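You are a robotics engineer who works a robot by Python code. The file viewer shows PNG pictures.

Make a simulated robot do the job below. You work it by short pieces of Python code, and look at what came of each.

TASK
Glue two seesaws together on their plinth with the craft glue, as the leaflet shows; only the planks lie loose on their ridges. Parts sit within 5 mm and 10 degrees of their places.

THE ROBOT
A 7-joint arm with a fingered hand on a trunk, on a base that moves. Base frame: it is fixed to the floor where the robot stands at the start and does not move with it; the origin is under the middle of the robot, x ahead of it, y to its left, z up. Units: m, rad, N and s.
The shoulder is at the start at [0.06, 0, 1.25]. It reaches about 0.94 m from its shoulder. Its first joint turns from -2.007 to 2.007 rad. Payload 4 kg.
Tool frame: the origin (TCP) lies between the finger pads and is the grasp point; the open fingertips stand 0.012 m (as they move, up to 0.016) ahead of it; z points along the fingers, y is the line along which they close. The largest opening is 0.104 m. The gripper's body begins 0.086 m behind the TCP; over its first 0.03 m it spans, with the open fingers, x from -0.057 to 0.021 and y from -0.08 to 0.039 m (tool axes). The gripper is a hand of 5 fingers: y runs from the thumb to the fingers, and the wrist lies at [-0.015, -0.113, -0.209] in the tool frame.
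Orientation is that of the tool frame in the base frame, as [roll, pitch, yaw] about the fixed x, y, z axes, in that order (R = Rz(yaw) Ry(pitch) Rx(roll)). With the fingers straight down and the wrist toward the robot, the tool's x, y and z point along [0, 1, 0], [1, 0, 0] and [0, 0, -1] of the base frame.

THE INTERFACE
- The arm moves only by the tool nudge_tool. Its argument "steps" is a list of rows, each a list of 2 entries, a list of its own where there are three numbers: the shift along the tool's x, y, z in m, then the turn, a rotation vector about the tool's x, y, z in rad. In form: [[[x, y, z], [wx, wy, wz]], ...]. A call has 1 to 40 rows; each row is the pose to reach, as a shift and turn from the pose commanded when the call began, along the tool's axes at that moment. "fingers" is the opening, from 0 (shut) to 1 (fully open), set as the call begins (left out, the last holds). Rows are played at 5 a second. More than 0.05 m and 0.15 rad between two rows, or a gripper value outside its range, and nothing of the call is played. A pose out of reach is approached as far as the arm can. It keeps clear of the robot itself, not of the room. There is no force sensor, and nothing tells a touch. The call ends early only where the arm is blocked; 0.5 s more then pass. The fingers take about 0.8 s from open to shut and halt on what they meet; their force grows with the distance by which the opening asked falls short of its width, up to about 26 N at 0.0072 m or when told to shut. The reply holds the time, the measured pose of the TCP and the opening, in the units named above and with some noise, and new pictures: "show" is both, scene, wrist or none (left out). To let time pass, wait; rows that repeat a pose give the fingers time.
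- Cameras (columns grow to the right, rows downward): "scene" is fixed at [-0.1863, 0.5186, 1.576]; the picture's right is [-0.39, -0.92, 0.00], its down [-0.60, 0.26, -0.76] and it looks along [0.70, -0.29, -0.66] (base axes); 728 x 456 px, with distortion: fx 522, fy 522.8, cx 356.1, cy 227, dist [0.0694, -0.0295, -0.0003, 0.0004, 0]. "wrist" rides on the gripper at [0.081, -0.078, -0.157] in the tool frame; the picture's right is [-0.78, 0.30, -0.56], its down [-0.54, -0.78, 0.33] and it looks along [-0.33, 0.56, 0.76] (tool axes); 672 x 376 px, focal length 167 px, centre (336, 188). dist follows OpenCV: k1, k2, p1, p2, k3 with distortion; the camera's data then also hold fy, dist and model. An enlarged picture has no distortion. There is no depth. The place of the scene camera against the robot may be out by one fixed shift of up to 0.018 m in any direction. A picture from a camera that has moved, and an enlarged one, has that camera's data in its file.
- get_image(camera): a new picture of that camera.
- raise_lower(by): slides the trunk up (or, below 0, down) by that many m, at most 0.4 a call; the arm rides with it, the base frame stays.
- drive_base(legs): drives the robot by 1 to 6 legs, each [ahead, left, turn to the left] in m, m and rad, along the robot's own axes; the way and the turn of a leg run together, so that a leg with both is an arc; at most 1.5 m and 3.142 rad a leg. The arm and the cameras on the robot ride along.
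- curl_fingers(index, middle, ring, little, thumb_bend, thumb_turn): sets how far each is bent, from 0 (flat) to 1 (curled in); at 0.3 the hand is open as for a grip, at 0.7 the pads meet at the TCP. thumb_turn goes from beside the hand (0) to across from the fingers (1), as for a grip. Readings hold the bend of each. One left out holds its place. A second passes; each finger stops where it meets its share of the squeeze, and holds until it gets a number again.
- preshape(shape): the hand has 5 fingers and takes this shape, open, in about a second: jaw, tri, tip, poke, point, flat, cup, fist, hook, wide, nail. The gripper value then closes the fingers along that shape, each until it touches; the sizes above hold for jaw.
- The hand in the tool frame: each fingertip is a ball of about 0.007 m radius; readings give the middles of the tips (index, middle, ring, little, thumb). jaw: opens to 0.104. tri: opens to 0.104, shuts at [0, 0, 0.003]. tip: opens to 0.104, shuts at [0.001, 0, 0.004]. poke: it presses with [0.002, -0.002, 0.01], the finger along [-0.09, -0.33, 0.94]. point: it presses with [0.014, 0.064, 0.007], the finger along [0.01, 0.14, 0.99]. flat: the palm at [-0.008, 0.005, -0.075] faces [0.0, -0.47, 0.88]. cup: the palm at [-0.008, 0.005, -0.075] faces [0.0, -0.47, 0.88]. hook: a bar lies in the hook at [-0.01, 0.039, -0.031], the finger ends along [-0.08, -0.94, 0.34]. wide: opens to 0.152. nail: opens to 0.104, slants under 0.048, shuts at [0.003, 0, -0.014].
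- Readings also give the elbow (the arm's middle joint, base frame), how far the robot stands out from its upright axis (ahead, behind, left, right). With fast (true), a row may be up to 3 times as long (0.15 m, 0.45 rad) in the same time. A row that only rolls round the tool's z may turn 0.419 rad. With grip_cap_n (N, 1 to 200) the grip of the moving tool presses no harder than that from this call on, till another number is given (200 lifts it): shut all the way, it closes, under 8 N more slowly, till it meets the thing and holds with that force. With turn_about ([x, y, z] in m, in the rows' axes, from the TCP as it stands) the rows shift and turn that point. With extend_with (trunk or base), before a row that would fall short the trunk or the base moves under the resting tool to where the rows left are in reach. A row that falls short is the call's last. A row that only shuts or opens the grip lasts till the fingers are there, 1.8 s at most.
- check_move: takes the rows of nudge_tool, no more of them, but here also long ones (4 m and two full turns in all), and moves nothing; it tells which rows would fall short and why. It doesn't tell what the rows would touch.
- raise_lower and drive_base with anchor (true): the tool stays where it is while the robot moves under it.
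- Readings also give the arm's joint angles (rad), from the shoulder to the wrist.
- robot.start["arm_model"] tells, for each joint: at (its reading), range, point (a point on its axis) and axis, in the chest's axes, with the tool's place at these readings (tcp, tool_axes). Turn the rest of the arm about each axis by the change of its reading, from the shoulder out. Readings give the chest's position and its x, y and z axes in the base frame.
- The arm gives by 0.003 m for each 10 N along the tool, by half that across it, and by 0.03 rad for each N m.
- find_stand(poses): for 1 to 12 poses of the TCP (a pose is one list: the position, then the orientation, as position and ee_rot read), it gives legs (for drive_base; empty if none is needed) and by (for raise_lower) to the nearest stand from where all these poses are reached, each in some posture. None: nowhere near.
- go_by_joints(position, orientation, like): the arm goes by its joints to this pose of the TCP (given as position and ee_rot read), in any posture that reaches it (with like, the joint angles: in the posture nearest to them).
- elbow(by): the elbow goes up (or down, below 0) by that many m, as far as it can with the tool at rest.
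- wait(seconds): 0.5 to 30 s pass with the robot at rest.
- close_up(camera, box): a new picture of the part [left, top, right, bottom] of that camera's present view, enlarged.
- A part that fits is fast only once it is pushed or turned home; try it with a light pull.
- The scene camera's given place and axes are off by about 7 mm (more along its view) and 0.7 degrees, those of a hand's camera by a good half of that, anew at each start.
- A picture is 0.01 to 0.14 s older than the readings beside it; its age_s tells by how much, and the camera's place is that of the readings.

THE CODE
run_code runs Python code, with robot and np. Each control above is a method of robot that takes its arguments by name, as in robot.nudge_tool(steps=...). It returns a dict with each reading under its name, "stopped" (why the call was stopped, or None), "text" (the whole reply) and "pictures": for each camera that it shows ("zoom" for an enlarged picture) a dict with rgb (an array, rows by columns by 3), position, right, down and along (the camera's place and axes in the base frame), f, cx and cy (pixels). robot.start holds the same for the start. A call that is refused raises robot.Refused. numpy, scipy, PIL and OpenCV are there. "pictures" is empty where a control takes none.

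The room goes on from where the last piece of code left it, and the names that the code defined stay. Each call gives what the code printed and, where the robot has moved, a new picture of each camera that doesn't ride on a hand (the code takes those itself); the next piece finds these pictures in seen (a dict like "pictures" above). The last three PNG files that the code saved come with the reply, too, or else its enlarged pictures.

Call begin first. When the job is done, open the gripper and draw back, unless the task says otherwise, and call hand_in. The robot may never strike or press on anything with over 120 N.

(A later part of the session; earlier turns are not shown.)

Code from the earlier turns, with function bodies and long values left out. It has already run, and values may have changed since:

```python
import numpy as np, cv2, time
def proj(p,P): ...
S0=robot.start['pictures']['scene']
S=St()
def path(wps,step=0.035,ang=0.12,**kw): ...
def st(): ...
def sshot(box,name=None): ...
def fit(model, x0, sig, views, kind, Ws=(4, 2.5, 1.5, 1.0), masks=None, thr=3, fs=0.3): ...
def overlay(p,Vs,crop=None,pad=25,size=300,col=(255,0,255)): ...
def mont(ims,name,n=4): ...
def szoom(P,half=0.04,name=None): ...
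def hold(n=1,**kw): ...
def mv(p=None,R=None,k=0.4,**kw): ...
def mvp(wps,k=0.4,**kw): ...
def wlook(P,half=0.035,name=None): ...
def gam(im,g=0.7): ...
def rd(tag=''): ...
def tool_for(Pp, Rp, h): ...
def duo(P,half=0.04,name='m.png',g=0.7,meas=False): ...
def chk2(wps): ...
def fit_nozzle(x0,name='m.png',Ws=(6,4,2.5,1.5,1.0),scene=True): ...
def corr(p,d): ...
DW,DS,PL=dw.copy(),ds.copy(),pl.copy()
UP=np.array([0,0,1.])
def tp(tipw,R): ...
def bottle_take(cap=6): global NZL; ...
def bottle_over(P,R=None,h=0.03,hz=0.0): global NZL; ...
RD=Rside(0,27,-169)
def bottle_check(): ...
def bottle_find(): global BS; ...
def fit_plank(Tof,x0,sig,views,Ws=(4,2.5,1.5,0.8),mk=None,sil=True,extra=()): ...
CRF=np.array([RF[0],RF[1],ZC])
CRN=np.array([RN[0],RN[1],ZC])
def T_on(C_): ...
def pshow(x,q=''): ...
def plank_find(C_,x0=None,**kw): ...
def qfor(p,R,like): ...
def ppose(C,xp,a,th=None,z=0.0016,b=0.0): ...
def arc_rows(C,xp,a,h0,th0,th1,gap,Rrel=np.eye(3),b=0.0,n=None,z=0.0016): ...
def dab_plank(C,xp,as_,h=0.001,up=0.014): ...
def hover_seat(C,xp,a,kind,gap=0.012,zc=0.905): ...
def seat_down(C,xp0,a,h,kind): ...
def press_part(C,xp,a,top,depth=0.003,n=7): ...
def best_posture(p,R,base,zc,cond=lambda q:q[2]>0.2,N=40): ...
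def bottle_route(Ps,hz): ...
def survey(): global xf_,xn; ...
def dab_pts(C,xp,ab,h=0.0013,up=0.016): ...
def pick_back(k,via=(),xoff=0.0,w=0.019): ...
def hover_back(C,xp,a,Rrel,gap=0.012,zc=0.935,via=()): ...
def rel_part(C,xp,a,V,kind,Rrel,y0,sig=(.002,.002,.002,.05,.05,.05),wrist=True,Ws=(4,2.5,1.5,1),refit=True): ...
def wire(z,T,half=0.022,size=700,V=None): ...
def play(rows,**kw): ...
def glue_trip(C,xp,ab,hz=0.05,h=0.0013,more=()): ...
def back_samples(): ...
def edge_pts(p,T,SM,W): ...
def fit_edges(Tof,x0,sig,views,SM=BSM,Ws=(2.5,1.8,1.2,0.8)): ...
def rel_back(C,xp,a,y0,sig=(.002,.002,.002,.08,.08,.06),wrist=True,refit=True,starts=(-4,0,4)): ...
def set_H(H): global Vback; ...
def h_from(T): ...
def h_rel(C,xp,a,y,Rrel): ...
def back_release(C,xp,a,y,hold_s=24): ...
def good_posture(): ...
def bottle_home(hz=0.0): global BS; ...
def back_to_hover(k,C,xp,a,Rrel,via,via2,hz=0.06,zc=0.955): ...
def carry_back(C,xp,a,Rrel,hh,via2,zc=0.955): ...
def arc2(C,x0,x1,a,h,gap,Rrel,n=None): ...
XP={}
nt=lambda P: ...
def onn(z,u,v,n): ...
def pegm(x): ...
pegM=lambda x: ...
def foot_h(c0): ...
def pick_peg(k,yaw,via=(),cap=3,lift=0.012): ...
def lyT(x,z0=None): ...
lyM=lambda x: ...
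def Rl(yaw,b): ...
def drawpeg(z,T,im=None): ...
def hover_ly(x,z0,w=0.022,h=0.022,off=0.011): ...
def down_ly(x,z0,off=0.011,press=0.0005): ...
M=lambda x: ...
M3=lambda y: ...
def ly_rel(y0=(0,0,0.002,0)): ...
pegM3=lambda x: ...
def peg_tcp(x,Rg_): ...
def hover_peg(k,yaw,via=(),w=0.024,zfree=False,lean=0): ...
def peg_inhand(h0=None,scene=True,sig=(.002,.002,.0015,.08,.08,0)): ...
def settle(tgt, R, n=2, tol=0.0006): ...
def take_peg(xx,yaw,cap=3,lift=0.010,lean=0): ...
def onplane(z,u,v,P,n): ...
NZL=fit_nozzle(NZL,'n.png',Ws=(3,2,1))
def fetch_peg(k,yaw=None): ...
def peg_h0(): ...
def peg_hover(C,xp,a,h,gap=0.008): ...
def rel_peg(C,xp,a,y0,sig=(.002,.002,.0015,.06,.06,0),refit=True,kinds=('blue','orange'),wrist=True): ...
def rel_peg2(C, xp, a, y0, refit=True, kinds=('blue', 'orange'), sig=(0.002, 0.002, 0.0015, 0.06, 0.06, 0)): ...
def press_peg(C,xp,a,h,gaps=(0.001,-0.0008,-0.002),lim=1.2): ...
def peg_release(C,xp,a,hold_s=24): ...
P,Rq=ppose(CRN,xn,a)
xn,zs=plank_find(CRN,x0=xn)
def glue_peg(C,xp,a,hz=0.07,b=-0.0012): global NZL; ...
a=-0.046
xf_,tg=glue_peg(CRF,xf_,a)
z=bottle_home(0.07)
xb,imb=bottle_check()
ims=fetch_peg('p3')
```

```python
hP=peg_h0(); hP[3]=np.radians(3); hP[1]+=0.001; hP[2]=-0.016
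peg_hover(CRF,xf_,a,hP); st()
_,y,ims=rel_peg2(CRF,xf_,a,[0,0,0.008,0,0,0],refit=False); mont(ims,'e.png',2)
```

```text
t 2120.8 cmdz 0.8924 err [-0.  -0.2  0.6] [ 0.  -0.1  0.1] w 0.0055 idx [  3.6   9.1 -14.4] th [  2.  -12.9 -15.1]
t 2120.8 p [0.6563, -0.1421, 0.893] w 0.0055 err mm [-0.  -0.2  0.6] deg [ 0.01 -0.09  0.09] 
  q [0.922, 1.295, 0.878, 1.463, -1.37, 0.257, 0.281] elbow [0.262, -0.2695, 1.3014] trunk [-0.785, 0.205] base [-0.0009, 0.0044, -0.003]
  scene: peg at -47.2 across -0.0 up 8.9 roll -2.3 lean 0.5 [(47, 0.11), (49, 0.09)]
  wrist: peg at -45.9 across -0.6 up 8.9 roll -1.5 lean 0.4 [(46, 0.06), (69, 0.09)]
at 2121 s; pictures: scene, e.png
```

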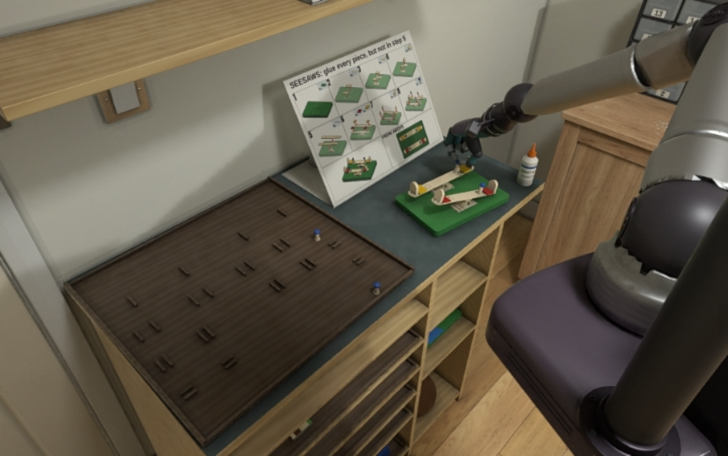

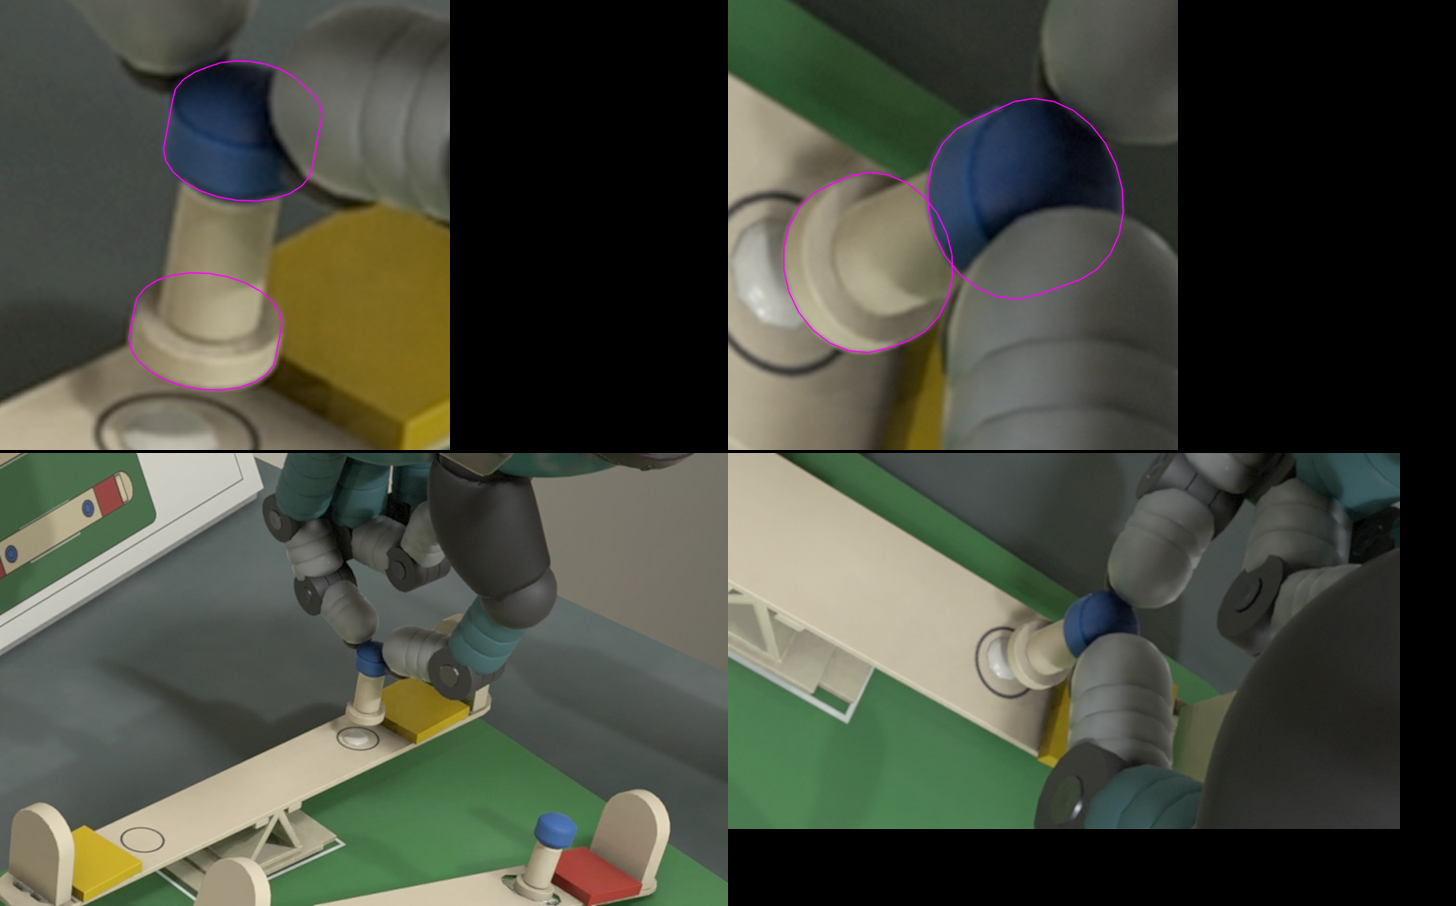

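```python
hP=h_rel(CRF,xf_,a,y,np.eye(3)); hP[5]=0; print(hP[:3]*1000,np.degrees(hP[3:]))
x1=xf_.copy(); x1[3]=np.radians(-13.8)
P,Rq=ppose(CRF,xf_,a)
w=[(*tool_for(P+Rq[:,2]*0.002,Rq,hP),0.004)]+arc2(CRF,xf_,x1,a,hP,0.0003,np.eye(3))
t=chk2(w); assert t.startswith('every'),t
path(w); hold(1); rd()
x2,zs=plank_find(CRF,x0=x1)
_,y,ims=rel_peg2(CRF,x2,a,[0,0,0,0,0,0],refit=False); mont(ims,'e.png',2)
```

```text
[  2.6091   2.8942 -16.1276] [1.2817 0.4266 0.    ]
 t 2123.5 cmdz 0.8719 err [ 1.  -0.1 -0.6] [-0.  -0.1 -0.1] w 0.0055 idx [  3.6   9.1 -14.4] th [  2.  -12.9 -15.1]
  plank along -1.1 across -0.6 yaw 1.5 tilt -13.9  [('e', 86, 0.08), ('m', 26, 0.13)]
  scene: peg at -44.7 across 0.1 up 0.2 roll -0.9 lean 1.9 [(63, 0.13), (23, 0.1)]
  wrist: peg at -44.2 across 0.9 up 0.2 roll 0.9 lean 0.9 [(54, 0.08), (47, 0.29)]
at 2124 s; pictures: scene, e.png
```

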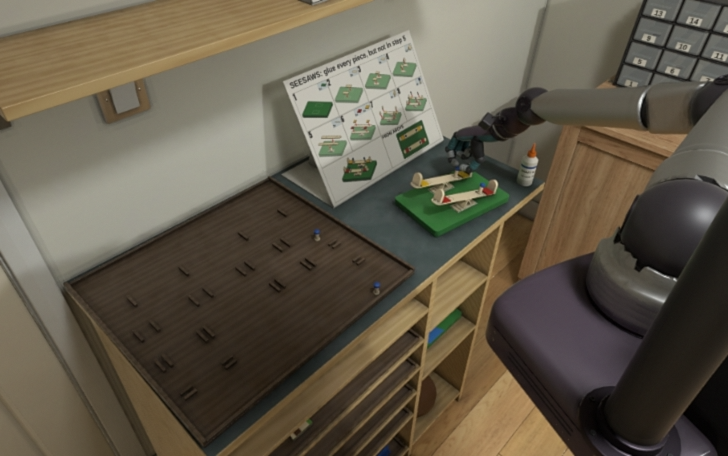

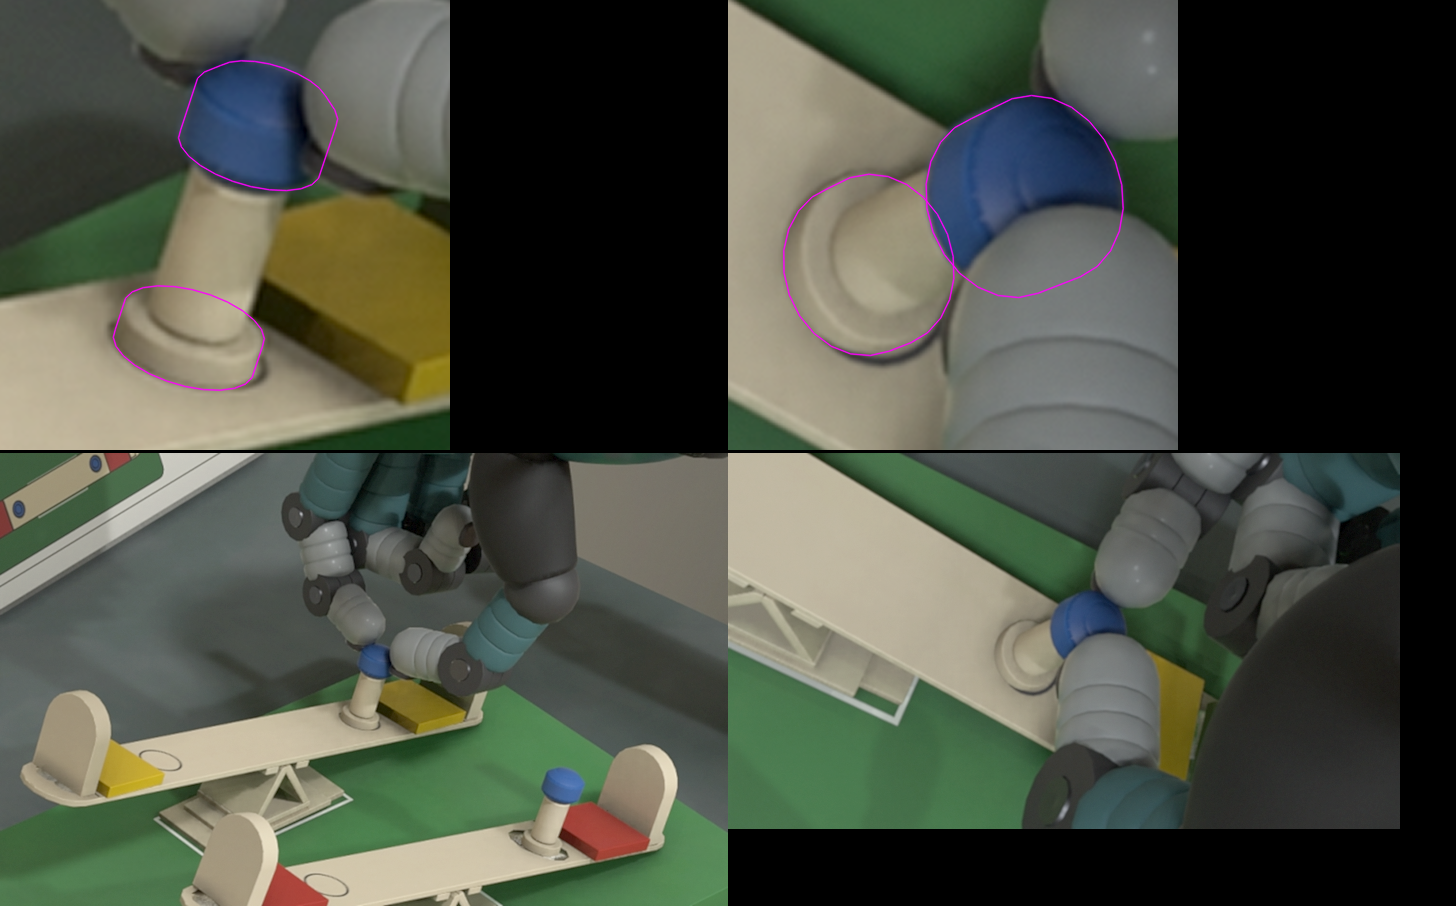

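```python
xf_=x2; y[0]*=0.6; y[1]*=0.3
hP=h_rel(CRF,xf_,a,y,np.eye(3)); hP[5]=0
press_peg(CRF,xf_,a,hP,gaps=(0.0003,-0.001,-0.002,-0.003))
x2,zs=plank_find(CRF,x0=xf_)
_,y,ims=rel_peg2(CRF,xf_,a,[0,0,0,0,0,0],refit=False); mont(ims,'e.png',2)
```

```text
0.3 e -0.4 t 2124.4 cmdz 0.8716 err [ 1.4 -0.3 -0.6] [-0.1 -0.1 -0.3] w 0.0055 idx [  3.6   9.1 -14.4] th [  2.  -12.9 -15.1]
-1.0 e 0.2 t 2125.3 cmdz 0.8704 err [ 1.3 -1.1 -0.2] [-0.1 -0.1 -0.3] w 0.0057 idx [  3.6   9.1 -14.4] th [  2.  -12.9 -15.1]
-2.0 e 1.2 t 2125.9 cmdz 0.8694 err [ 1.3 -1.3  0.8] [-0.1 -0.1 -0.3] w 0.0057 idx [  3.6   9.1 -14.4] th [  2.  -12.9 -15.1]
-3.0 e 2.0 t 2126.6 cmdz 0.8684 err [ 1.9 -0.8  1.8] [-0.1 -0.2 -0.2] w 0.006 idx [  3.6   9.1 -14.4] th [  2.  -12.9 -15.1]
since dab 39.09999999999991
  plank along -1.3 across -1.1 yaw 1.3 tilt -13.8  [('e', 85, 0.09), ('m', 29, 0.15)]
  scene: peg at -44.2 across 0.4 up 0.9 roll 0.2 lean 0.7 [(63, 0.13), (36, 0.25)]
  wrist: peg at -43.5 across 2.5 up 0.9 roll 1.2 lean -0.1 [(55, 0.17), (73, 0.12)]
at 2127 s; pictures: scene, e.png
```

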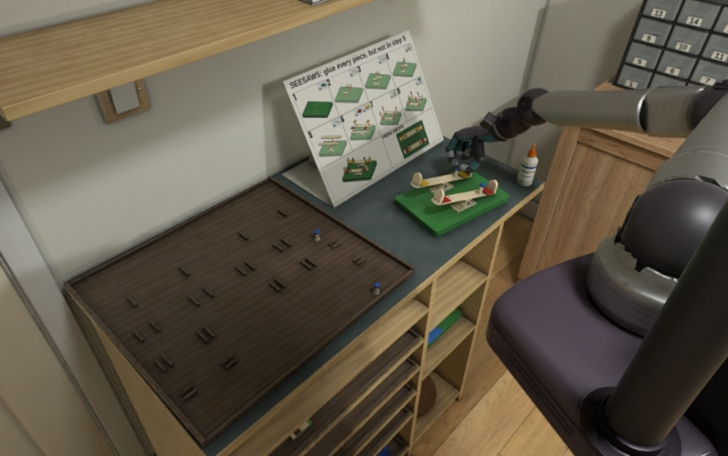

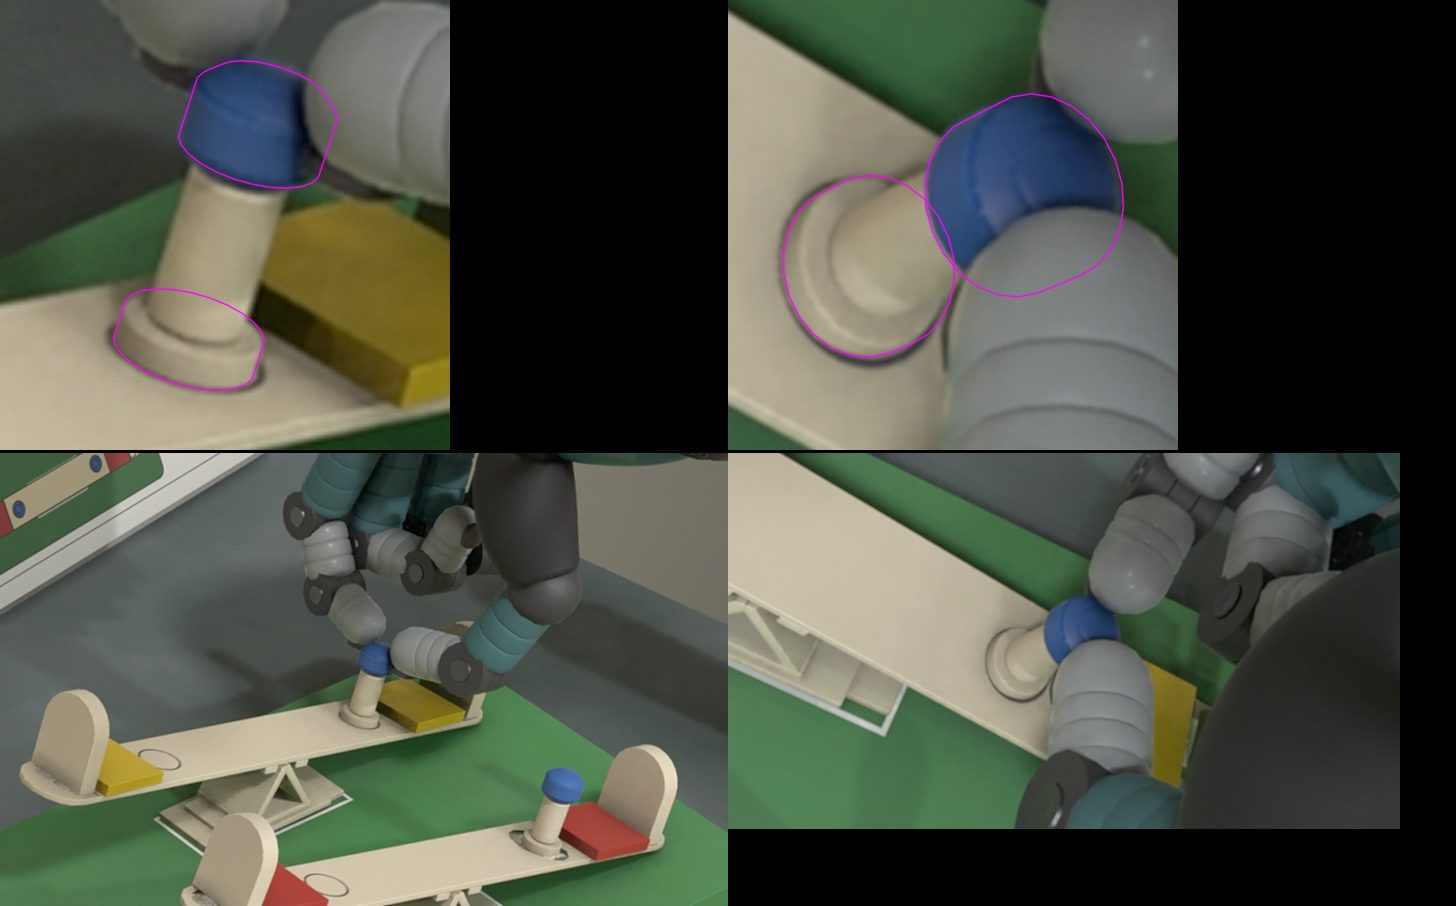

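```python
xf_=x2
_,y,ims=peg_release(CRF,xf_,a); mont(ims,'e.png',2)
```

```text
held t 2150.6 cmdz 0.8684 err [ 2.  -0.8  1.8] [-0.2 -0.2 -0.3] w 0.006 idx [  3.6   9.1 -14.4] th [  2.  -12.9 -15.1]
open t 2153.3 cmdz 0.8699 err [ 0.7 -0.5 -1.5] [-0.2 -0.2 -0.3] w 0.0213 idx [  1.8  17.9 -13.8] th [  1.9 -18.8 -15.3]
  scene: peg at -44.9 across 0.7 up 0.3 roll 0.1 lean 1.2 [(80, 0.14), (27, 0.17)]
  wrist: peg at -44.5 across 1.4 up 0.3 roll 1.4 lean -0.0 [(80, 0.06), (63, 0.15)]
at 2153 s; pictures: scene, e.png
```

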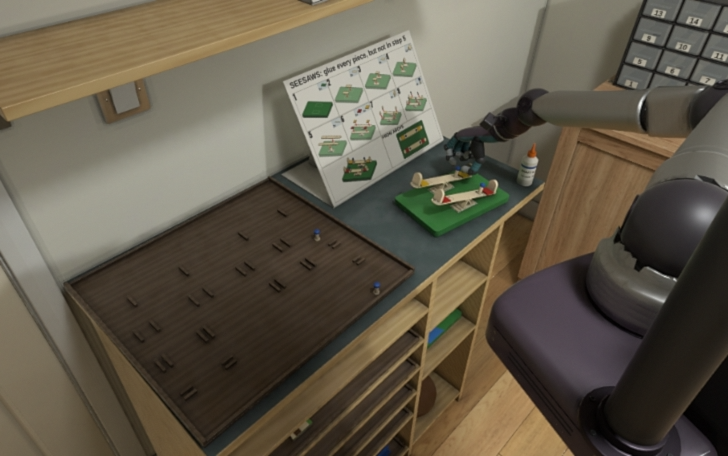

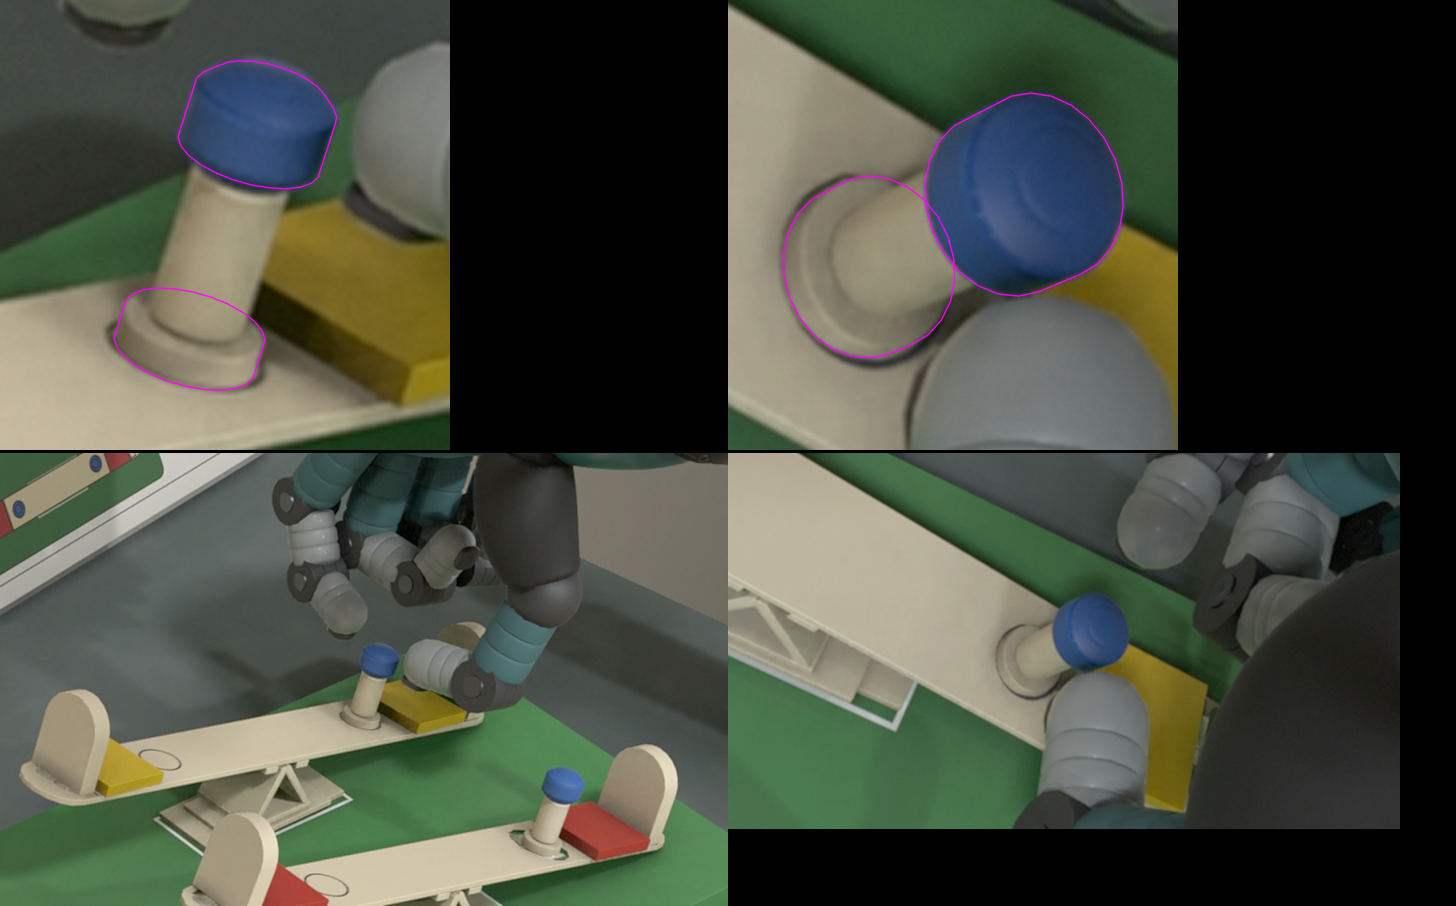

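```python
P,Rq=ppose(CRF,xf_,a)
mvp([(S.p+Rq[:,2]*0.02,S.R,0.01),(S.p+Rq[:,2]*0.02+UP*0.07,S.R)])
good_posture(); st()
xf_,zf=plank_find(CRF,x0=xf_)
a=0.046
xn,tg=glue_peg(CRN,xn,a)
```

```text
q [ 1.35  1.06  1.16  1.66 -1.16  0.53  0.17]
flip, lowest z 0.9751506941678929
t 2159.2 p [0.5595, -0.2507, 1.0306] w 0.0213 err mm [0. 0. 0.] deg [0. 0. 0.] 
  q [0.426, 0.677, -0.244, 1.667, -1.969, -0.536, 1.595] elbow [0.2597, -0.0902, 1.4773] trunk [-0.785, 0.205] base [-0.001, 0.0044, -0.003]
t 2159.2 p [0.5595, -0.2507, 1.0306] w 0.0213 err mm [0. 0. 0.] deg [0. 0. 0.] 
  q [0.426, 0.677, -0.244, 1.667, -1.969, -0.536, 1.595] elbow [0.2597, -0.0902, 1.4773] trunk [-0.785, 0.205] base [-0.001, 0.0044, -0.003]
  plank along -1.6 across -0.9 yaw 1.1 tilt -13.7  [('e', 86, 0.09), ('m', 32, 0.22)]
bottle [ 0.6085 -0.3148] [(70, 0.21), (69, 0.31), (72, 0.18)]
bottle [ 0.6088 -0.3162] [(60, 0.28), (70, 0.31), (73, 0.11)]
edge gap 0.037617622326892475
  plank along -2.4 across -1.5 yaw -1.6 tilt -13.4  [('e', 91, 0.14), ('m', 24, 0.11)]
t 2166.0 p [0.541, -0.3382, 0.866] w 0.0623 err mm [-0.4  0.2 -0.2] deg [-0.08  0.03 -0.09] 
  q [1.159, 1.58, 0.302, 1.485, -0.846, -1.223, 1.372] elbow [0.1978, -0.3188, 1.2017] trunk [-0.785, 0.205] base [-0.0009, 0.0044, -0.003]
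shut t 2170.6 cmdz 0.8603 err [-1.5 -1.5  0. ] [-0.1  0.2 -0.1] w 0.0305 idx [ 8.3 20.5  4.2] th [ -0.5 -24.5   3.3]
t 2178.4 p [0.6002, -0.0787, 0.9593] w 0.0288 err mm [ 0.4 -0.1 -0.2] deg [-0.03  0.    0.05] 
  q [0.274, 1.063, -0.276, 1.819, -1.117, -1.396, -0.773] elbow [0.3549, -0.0793, 1.3767] trunk [-0.785, 0.205] base [-0.0009, 0.0044, -0.003]
tip in tool [71.5 -2.  -5.6] [ 5.1 -0.2] [(69, 0.36), (60, 0.11), (48, 0.34), (66, 0.1)] tip world [ 0.5627 -0.067   0.8992]
tip in tool [71.6 -2.4 -6.2] [ 5.7 -0.1] [(63, 0.23), (61, 0.14), (47, 0.4), (67, 0.09)] tip world [ 0.5622 -0.0664  0.8921]
tip in tool [71.6 -2.3 -6.1] [5.4 0.2] [(64, 0.25), (62, 0.12), (53, 0.25), (67, 0.1)] tip world [ 0.5623 -0.0663  0.8921]
 t 2181.4 cmdz 0.9518 err [-1.5  1.3  0.1] [-0.1  0.1 -0. ] w 0.0288 idx [ 9.7 20.6  4.1] th [ -0.2 -24.9   2.3]
at 2181 s; pictures: scene, n.png, m.png
```

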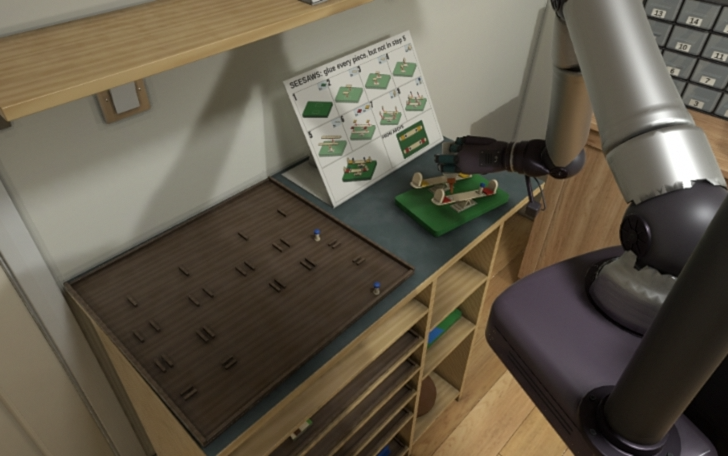

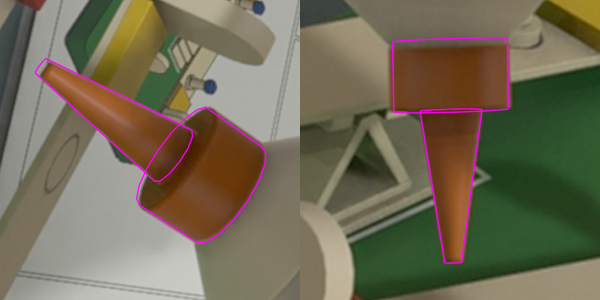

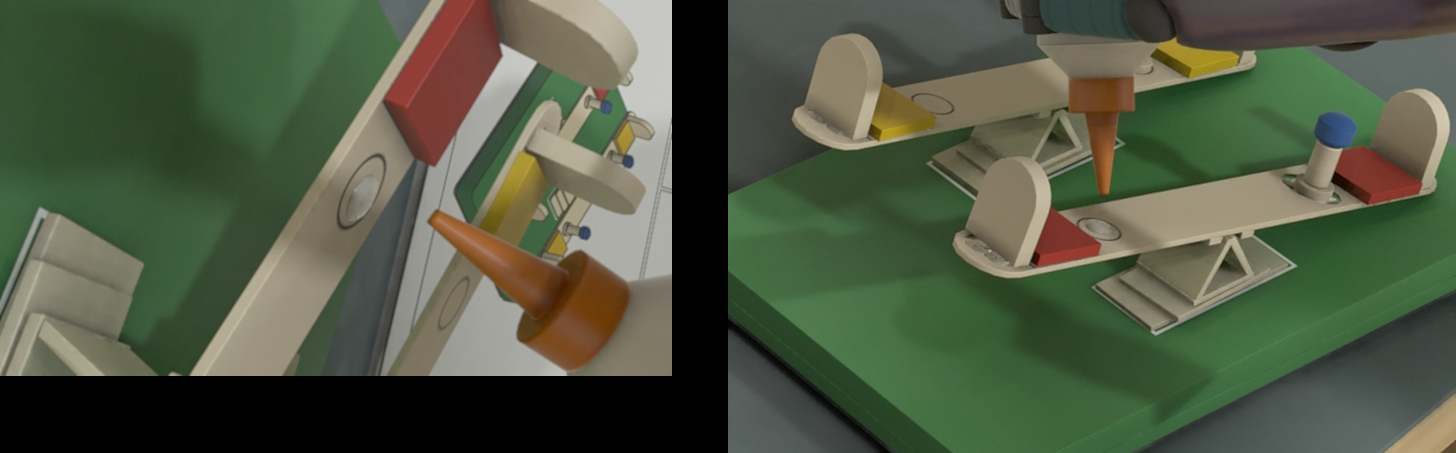

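```python
P,Rq=ppose(CRN,xn,a)
Sc=corr(S0,DS);u,v=proj(Sc,P)[0]
z=sshot([u-24,v-15,u+24,v+15],None); zw=wlook(P,0.012)
mont([gam(z['rgb']),gam(zw['rgb'])],'e.png',2)
x2,zs=plank_find(CRN,x0=xn)
```

```text
plank along -3.8 across -1.6 yaw -2.9 tilt -12.3  [('e', 83, 0.2), ('m', 30, 0.23)]
at 2181 s; pictures: e.png
```

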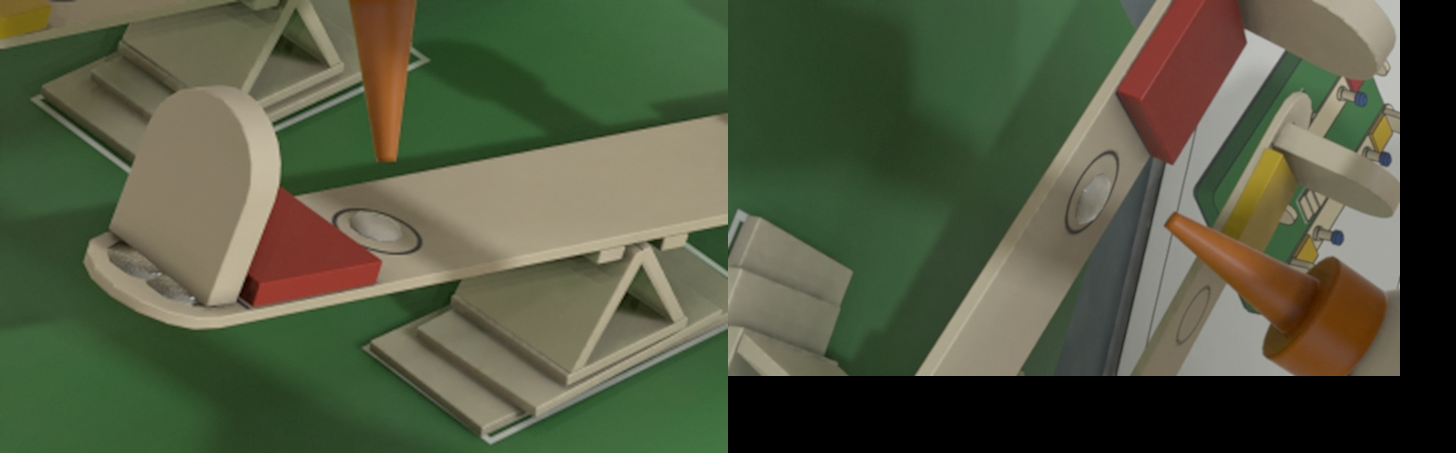

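```python
def plank_rest(C,x0,tilt):
    zs=szoom(C,0.06); xi=np.array([*x0[:3],np.radians(tilt)])
    x,q=fit_plank(T_on(C),xi,(.002,.002,.03,.001),[zs],Ws=(5,3,1.5,0.8)); pshow(x,q); return x,zs
z=bottle_home(0.07); xb,imb=bottle_check()
xn,zs=plank_rest(CRN,[-0.0018,-0.0015,-0.02],-13.8)
ims=fetch_peg('p4'); mont(ims+[imb],'e.png',2)
```

```text
0.002 t 2189.4 cmdz 0.8623 err [ 1.4 -0.1 -0.6] [ 0.   0.1 -0.1] w 0.0288 idx [ 9.7 21.3  4.5] th [ -0.2 -24.9   2.3]
-0.001 t 2189.9 cmdz 0.8593 err [ 0.4 -1.6  1.1] [-0.2 -0.  -0.4] w 0.0288 idx [ 9.7 21.3  4.5] th [  0.1 -24.5   3.5]
-0.003 t 2190.5 cmdz 0.8573 err [ 0.6 -2.1  2.6] [-0.2 -0.2 -0.3] w 0.029 idx [ 9.7 21.3  4.5] th [  0.1 -24.5   3.5]
bottle(scene) [ 0.6086 -0.3175] [(57, 0.29), (49, 0.22), (70, 0.09)]
  plank along -1.9 across -1.5 yaw -1.1 tilt -13.8  [('e', 90, 0.13), ('m', 22, 0.19)]
p4 wrist [0.4197 0.1839 0.8245] [ 0.7 -1.1] [(80, 0.04), (38, 0.12)]
left [ 0.7 -0.6 -0. ] z off -0.0
pre t 2205.4 cmdz 0.8398 err [-0.4  0.4 -0. ] [0.1 0.2 0.1] w 0.0248 idx [  3.2  19.3 -13.7] th [  2.  -20.1 -14.7]
shut t 2207.2 cmdz 0.8398 err [-0.5  0.4  0.6] [0.1 0.2 0.1] w 0.0066 idx [  3.9   8.5 -13.6] th [  2.1 -13.3 -14.2]
up t 2208.1 cmdz 0.8498 err [-0.8 -0.5 -2.1] [-0.   0.2  0.1] w 0.0063 idx [  3.2   8.8 -12.6] th [  3.1 -13.  -15.6]
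since dab 26.699999999999818
at 2208 s; pictures: scene, e.png
```

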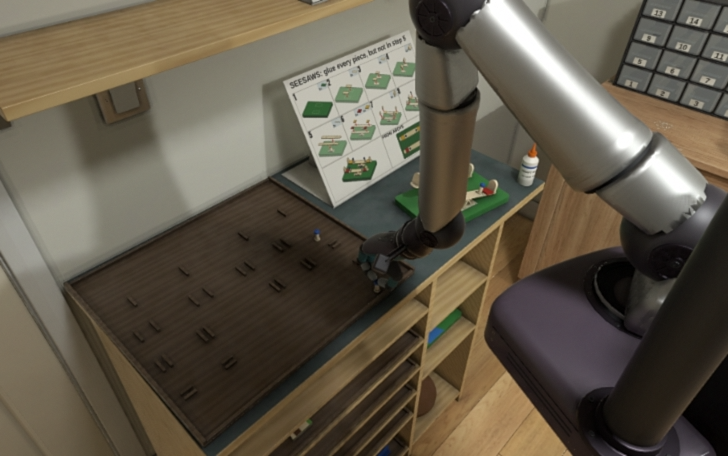

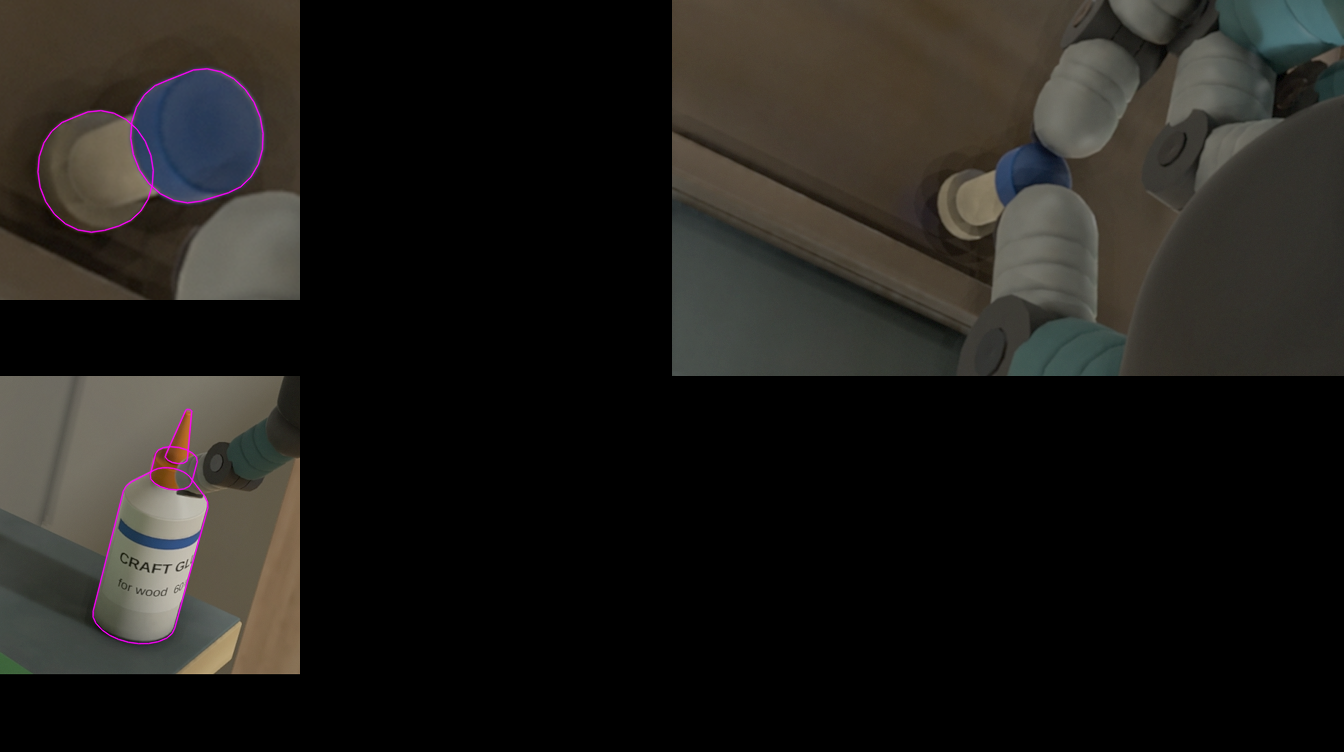

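```python
hP=peg_h0(); hP[3]=np.radians(2); hP[1]+=0.0008; hP[2]=-0.016
peg_hover(CRN,xn,a,hP); st()
_,y,ims=rel_peg2(CRN,xn,a,[0,0,0.008,0,0,0],refit=False); mont(ims,'e.png',2)
```

```text
t 2212.9 cmdz 0.9001 err [ 0.1 -0.3 -0.2] [-0.1  0.1 -0. ] w 0.0041 idx [  4.2   8.4 -13.7] th [  1.9 -12.5 -14.8]
t 2212.9 p [0.566, -0.075, 0.8999] w 0.0041 err mm [ 0.1 -0.3 -0.2] deg [-0.05  0.1  -0.04] 
  q [0.681, 0.983, 0.379, 1.773, -1.564, -0.265, 1.0] elbow [0.288, -0.1807, 1.3983] trunk [-0.785, 0.205] base [-0.0009, 0.0044, -0.003]
  scene: peg at 45.0 across -0.2 up 6.6 roll -1.7 lean -0.4 [(61, 0.15), (55, 0.08)]
  wrist: peg at 46.0 across -0.6 up 6.6 roll -0.1 lean -1.6 [(53, 0.06), (54, 0.11)]
at 2213 s; pictures: scene, e.png
```

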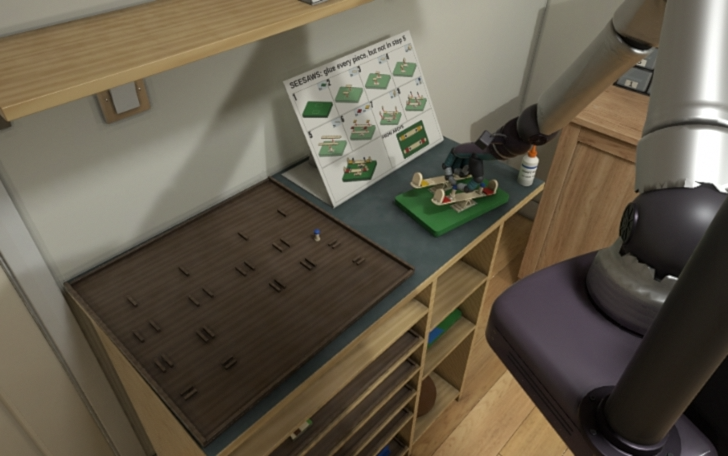

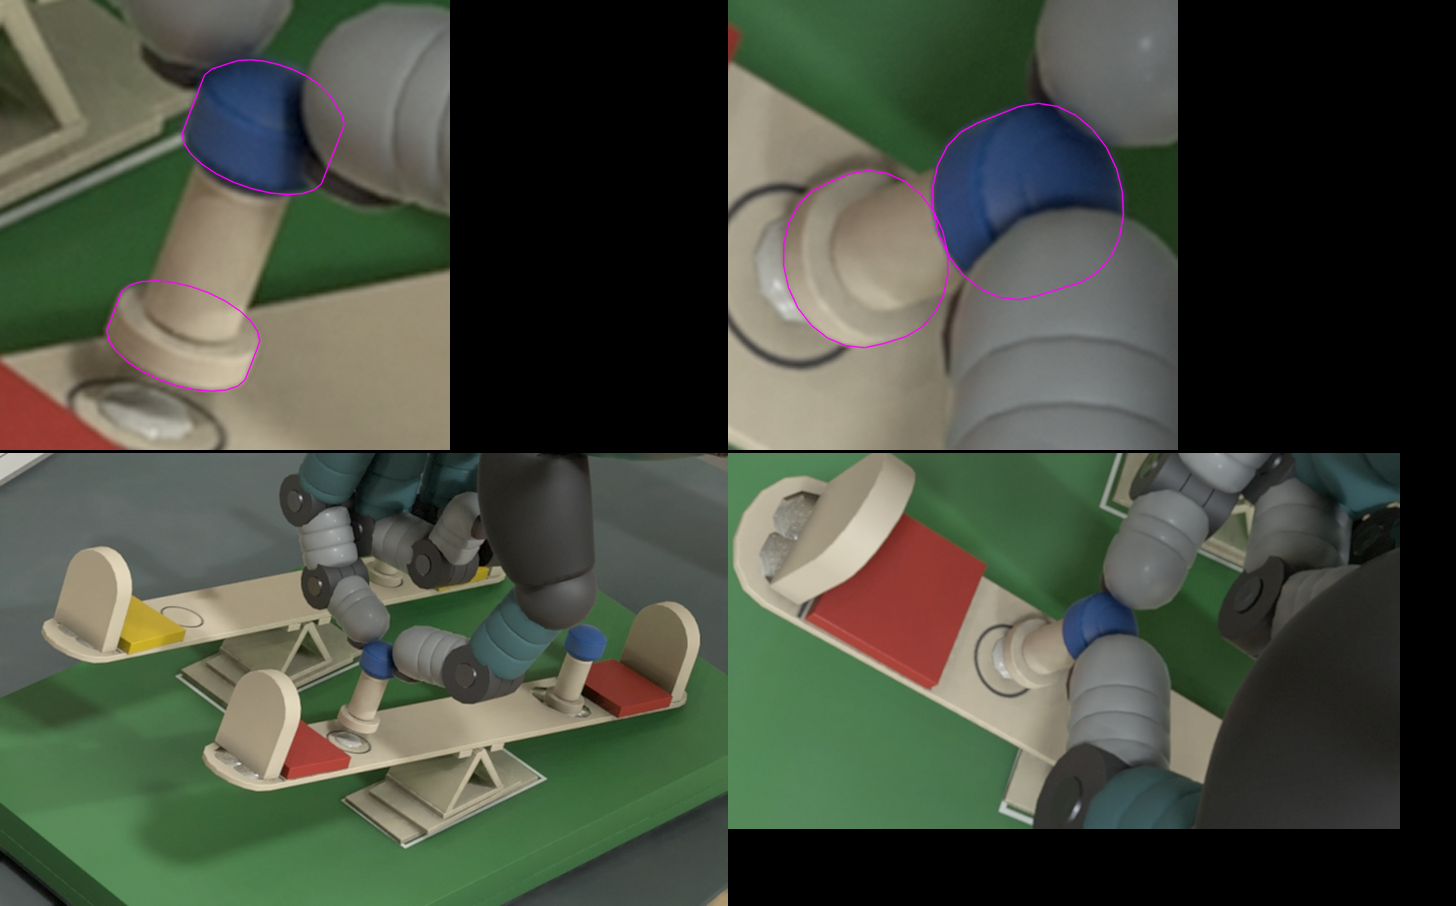

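```python
hP=h_rel(CRN,xn,a,y,np.eye(3)); hP[5]=0; print(hP[:3]*1000,np.degrees(hP[3:]))
xm=np.array([-0.0008,-0.0012,xn[2],0.0]); x1=np.array([0.0010,-0.001,xn[2],np.radians(13.8)])
P,Rq=ppose(CRN,xn,a)
w=[(*tool_for(P+Rq[:,2]*0.002,Rq,hP),0.004)]+arc2(CRN,xn,xm,a,hP,0.0002,np.eye(3)); w2=arc2(CRN,xm,x1,a,hP,0.0003,np.eye(3))
t=chk2(w+w2); assert t.startswith('every'),t
path(w); rd()
x2,zs=plank_find(CRN,x0=xm)
_,y,ims=rel_peg2(CRN,x2,a,[0,0,0,0,0,0],refit=False); mont(ims,'e.png',2)
```

```text
[  3.2038   2.7948 -16.9831] [ 0.9552 -1.0369  0.    ]
 t 2215.5 cmdz 0.8844 err [ 0.6 -0.2 -1.7] [ 0.2 -0.2  0.1] w 0.0053 idx [  4.2   8.4 -13.7] th [  3.3 -12.7 -14.9]
  plank along -1.1 across -0.4 yaw -3.8 tilt 1.4  [('e', 70, 0.11), ('m', 26, 0.24)]
  scene: peg at 45.8 across -0.4 up -0.2 roll -0.8 lean -2.0 [(49, 0.1), (20, 0.06)]
  wrist: peg at 46.5 across -0.5 up -0.2 roll 1.2 lean -2.6 [(46, 0.07), (62, 0.13)]
at 2216 s; pictures: scene, e.png
```

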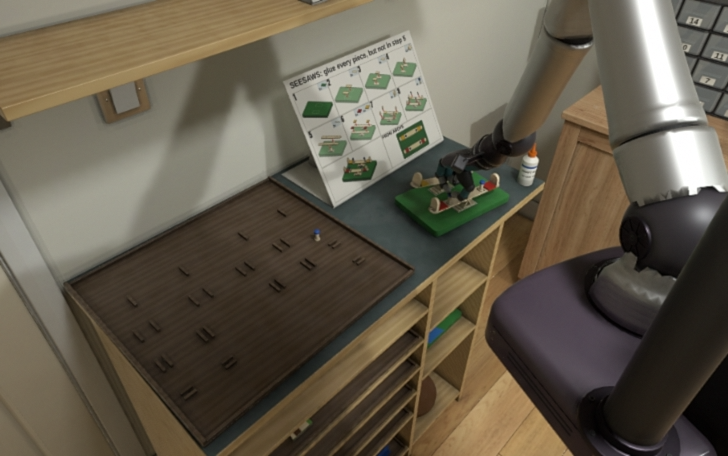

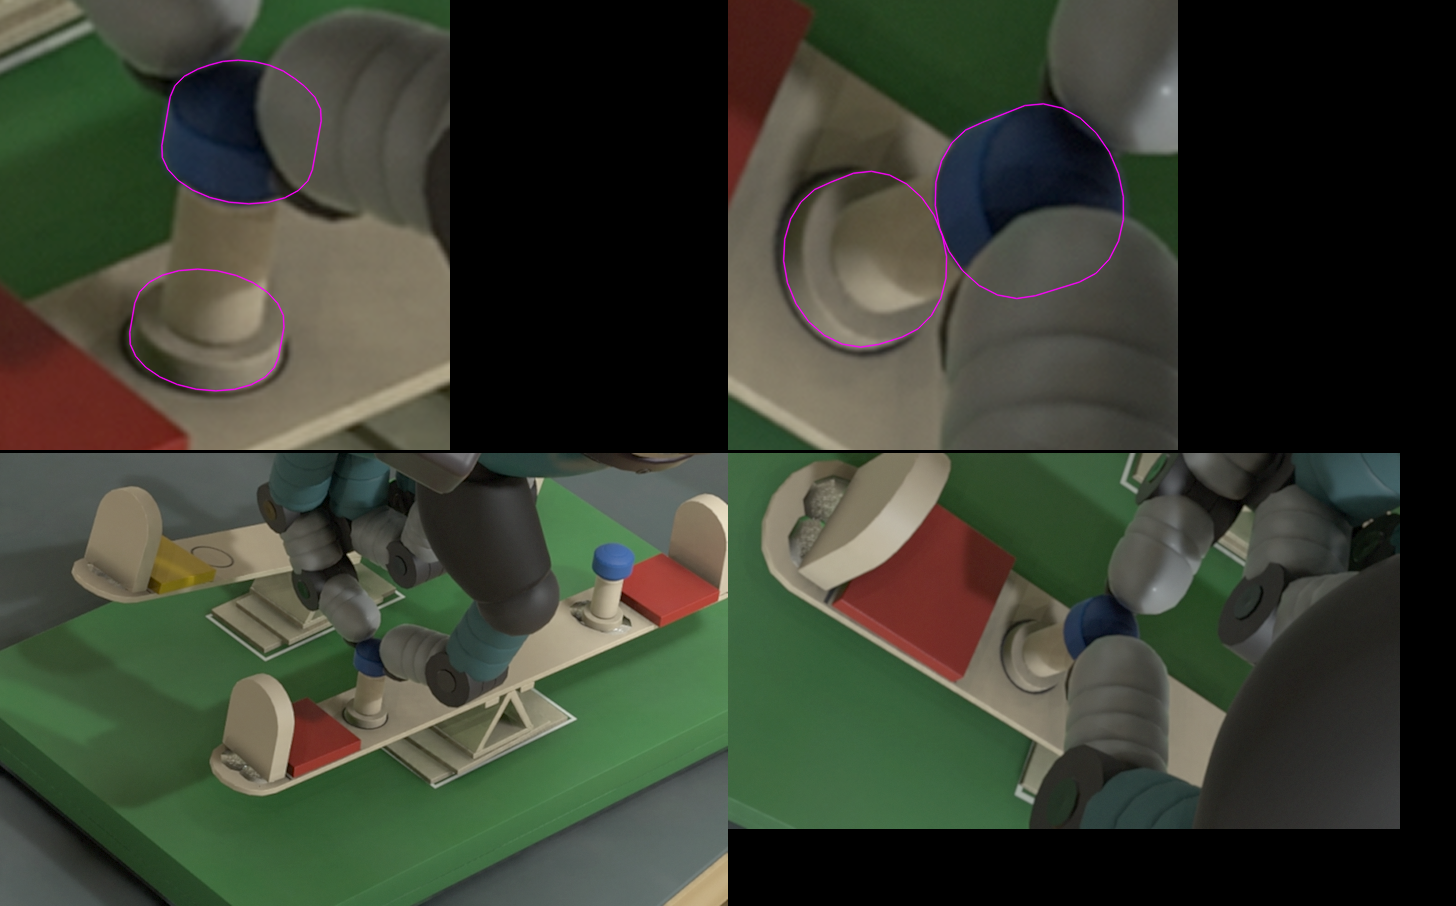

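```python
x1=np.array([0.0010,-0.0005,np.radians(0.3),np.radians(13.8)])
w2=arc2(CRN,xm,x1,a,hP,0.0006,np.eye(3)); path(w2[1:]); hold(1); rd()
x2,zs=plank_rest(CRN,x1,13.8)
_,y,ims=rel_peg2(CRN,x2,a,[0,0,0,0,0,0],refit=False); mont(ims,'e.png',2)
```

```text
t 2218.4 cmdz 0.8741 err [-0.4  0.9 -1.1] [ 0.2 -0.2  0.3] w 0.0053 idx [  4.2   8.4 -13.7] th [  1.6 -13.5 -14.9]
  plank along 1.1 across -1.9 yaw 0.7 tilt 13.8  [('e', 72, 0.08), ('m', 31, 0.21)]
  scene: peg at 45.2 across -1.0 up -1.7 roll -0.3 lean -1.1 [(46, 0.08), (20, 0.08)]
  wrist: peg at 45.2 across -1.2 up -1.7 roll 0.9 lean -1.2 [(44, 0.05), (37, 0.12)]
at 2218 s; pictures: scene, e.png
```

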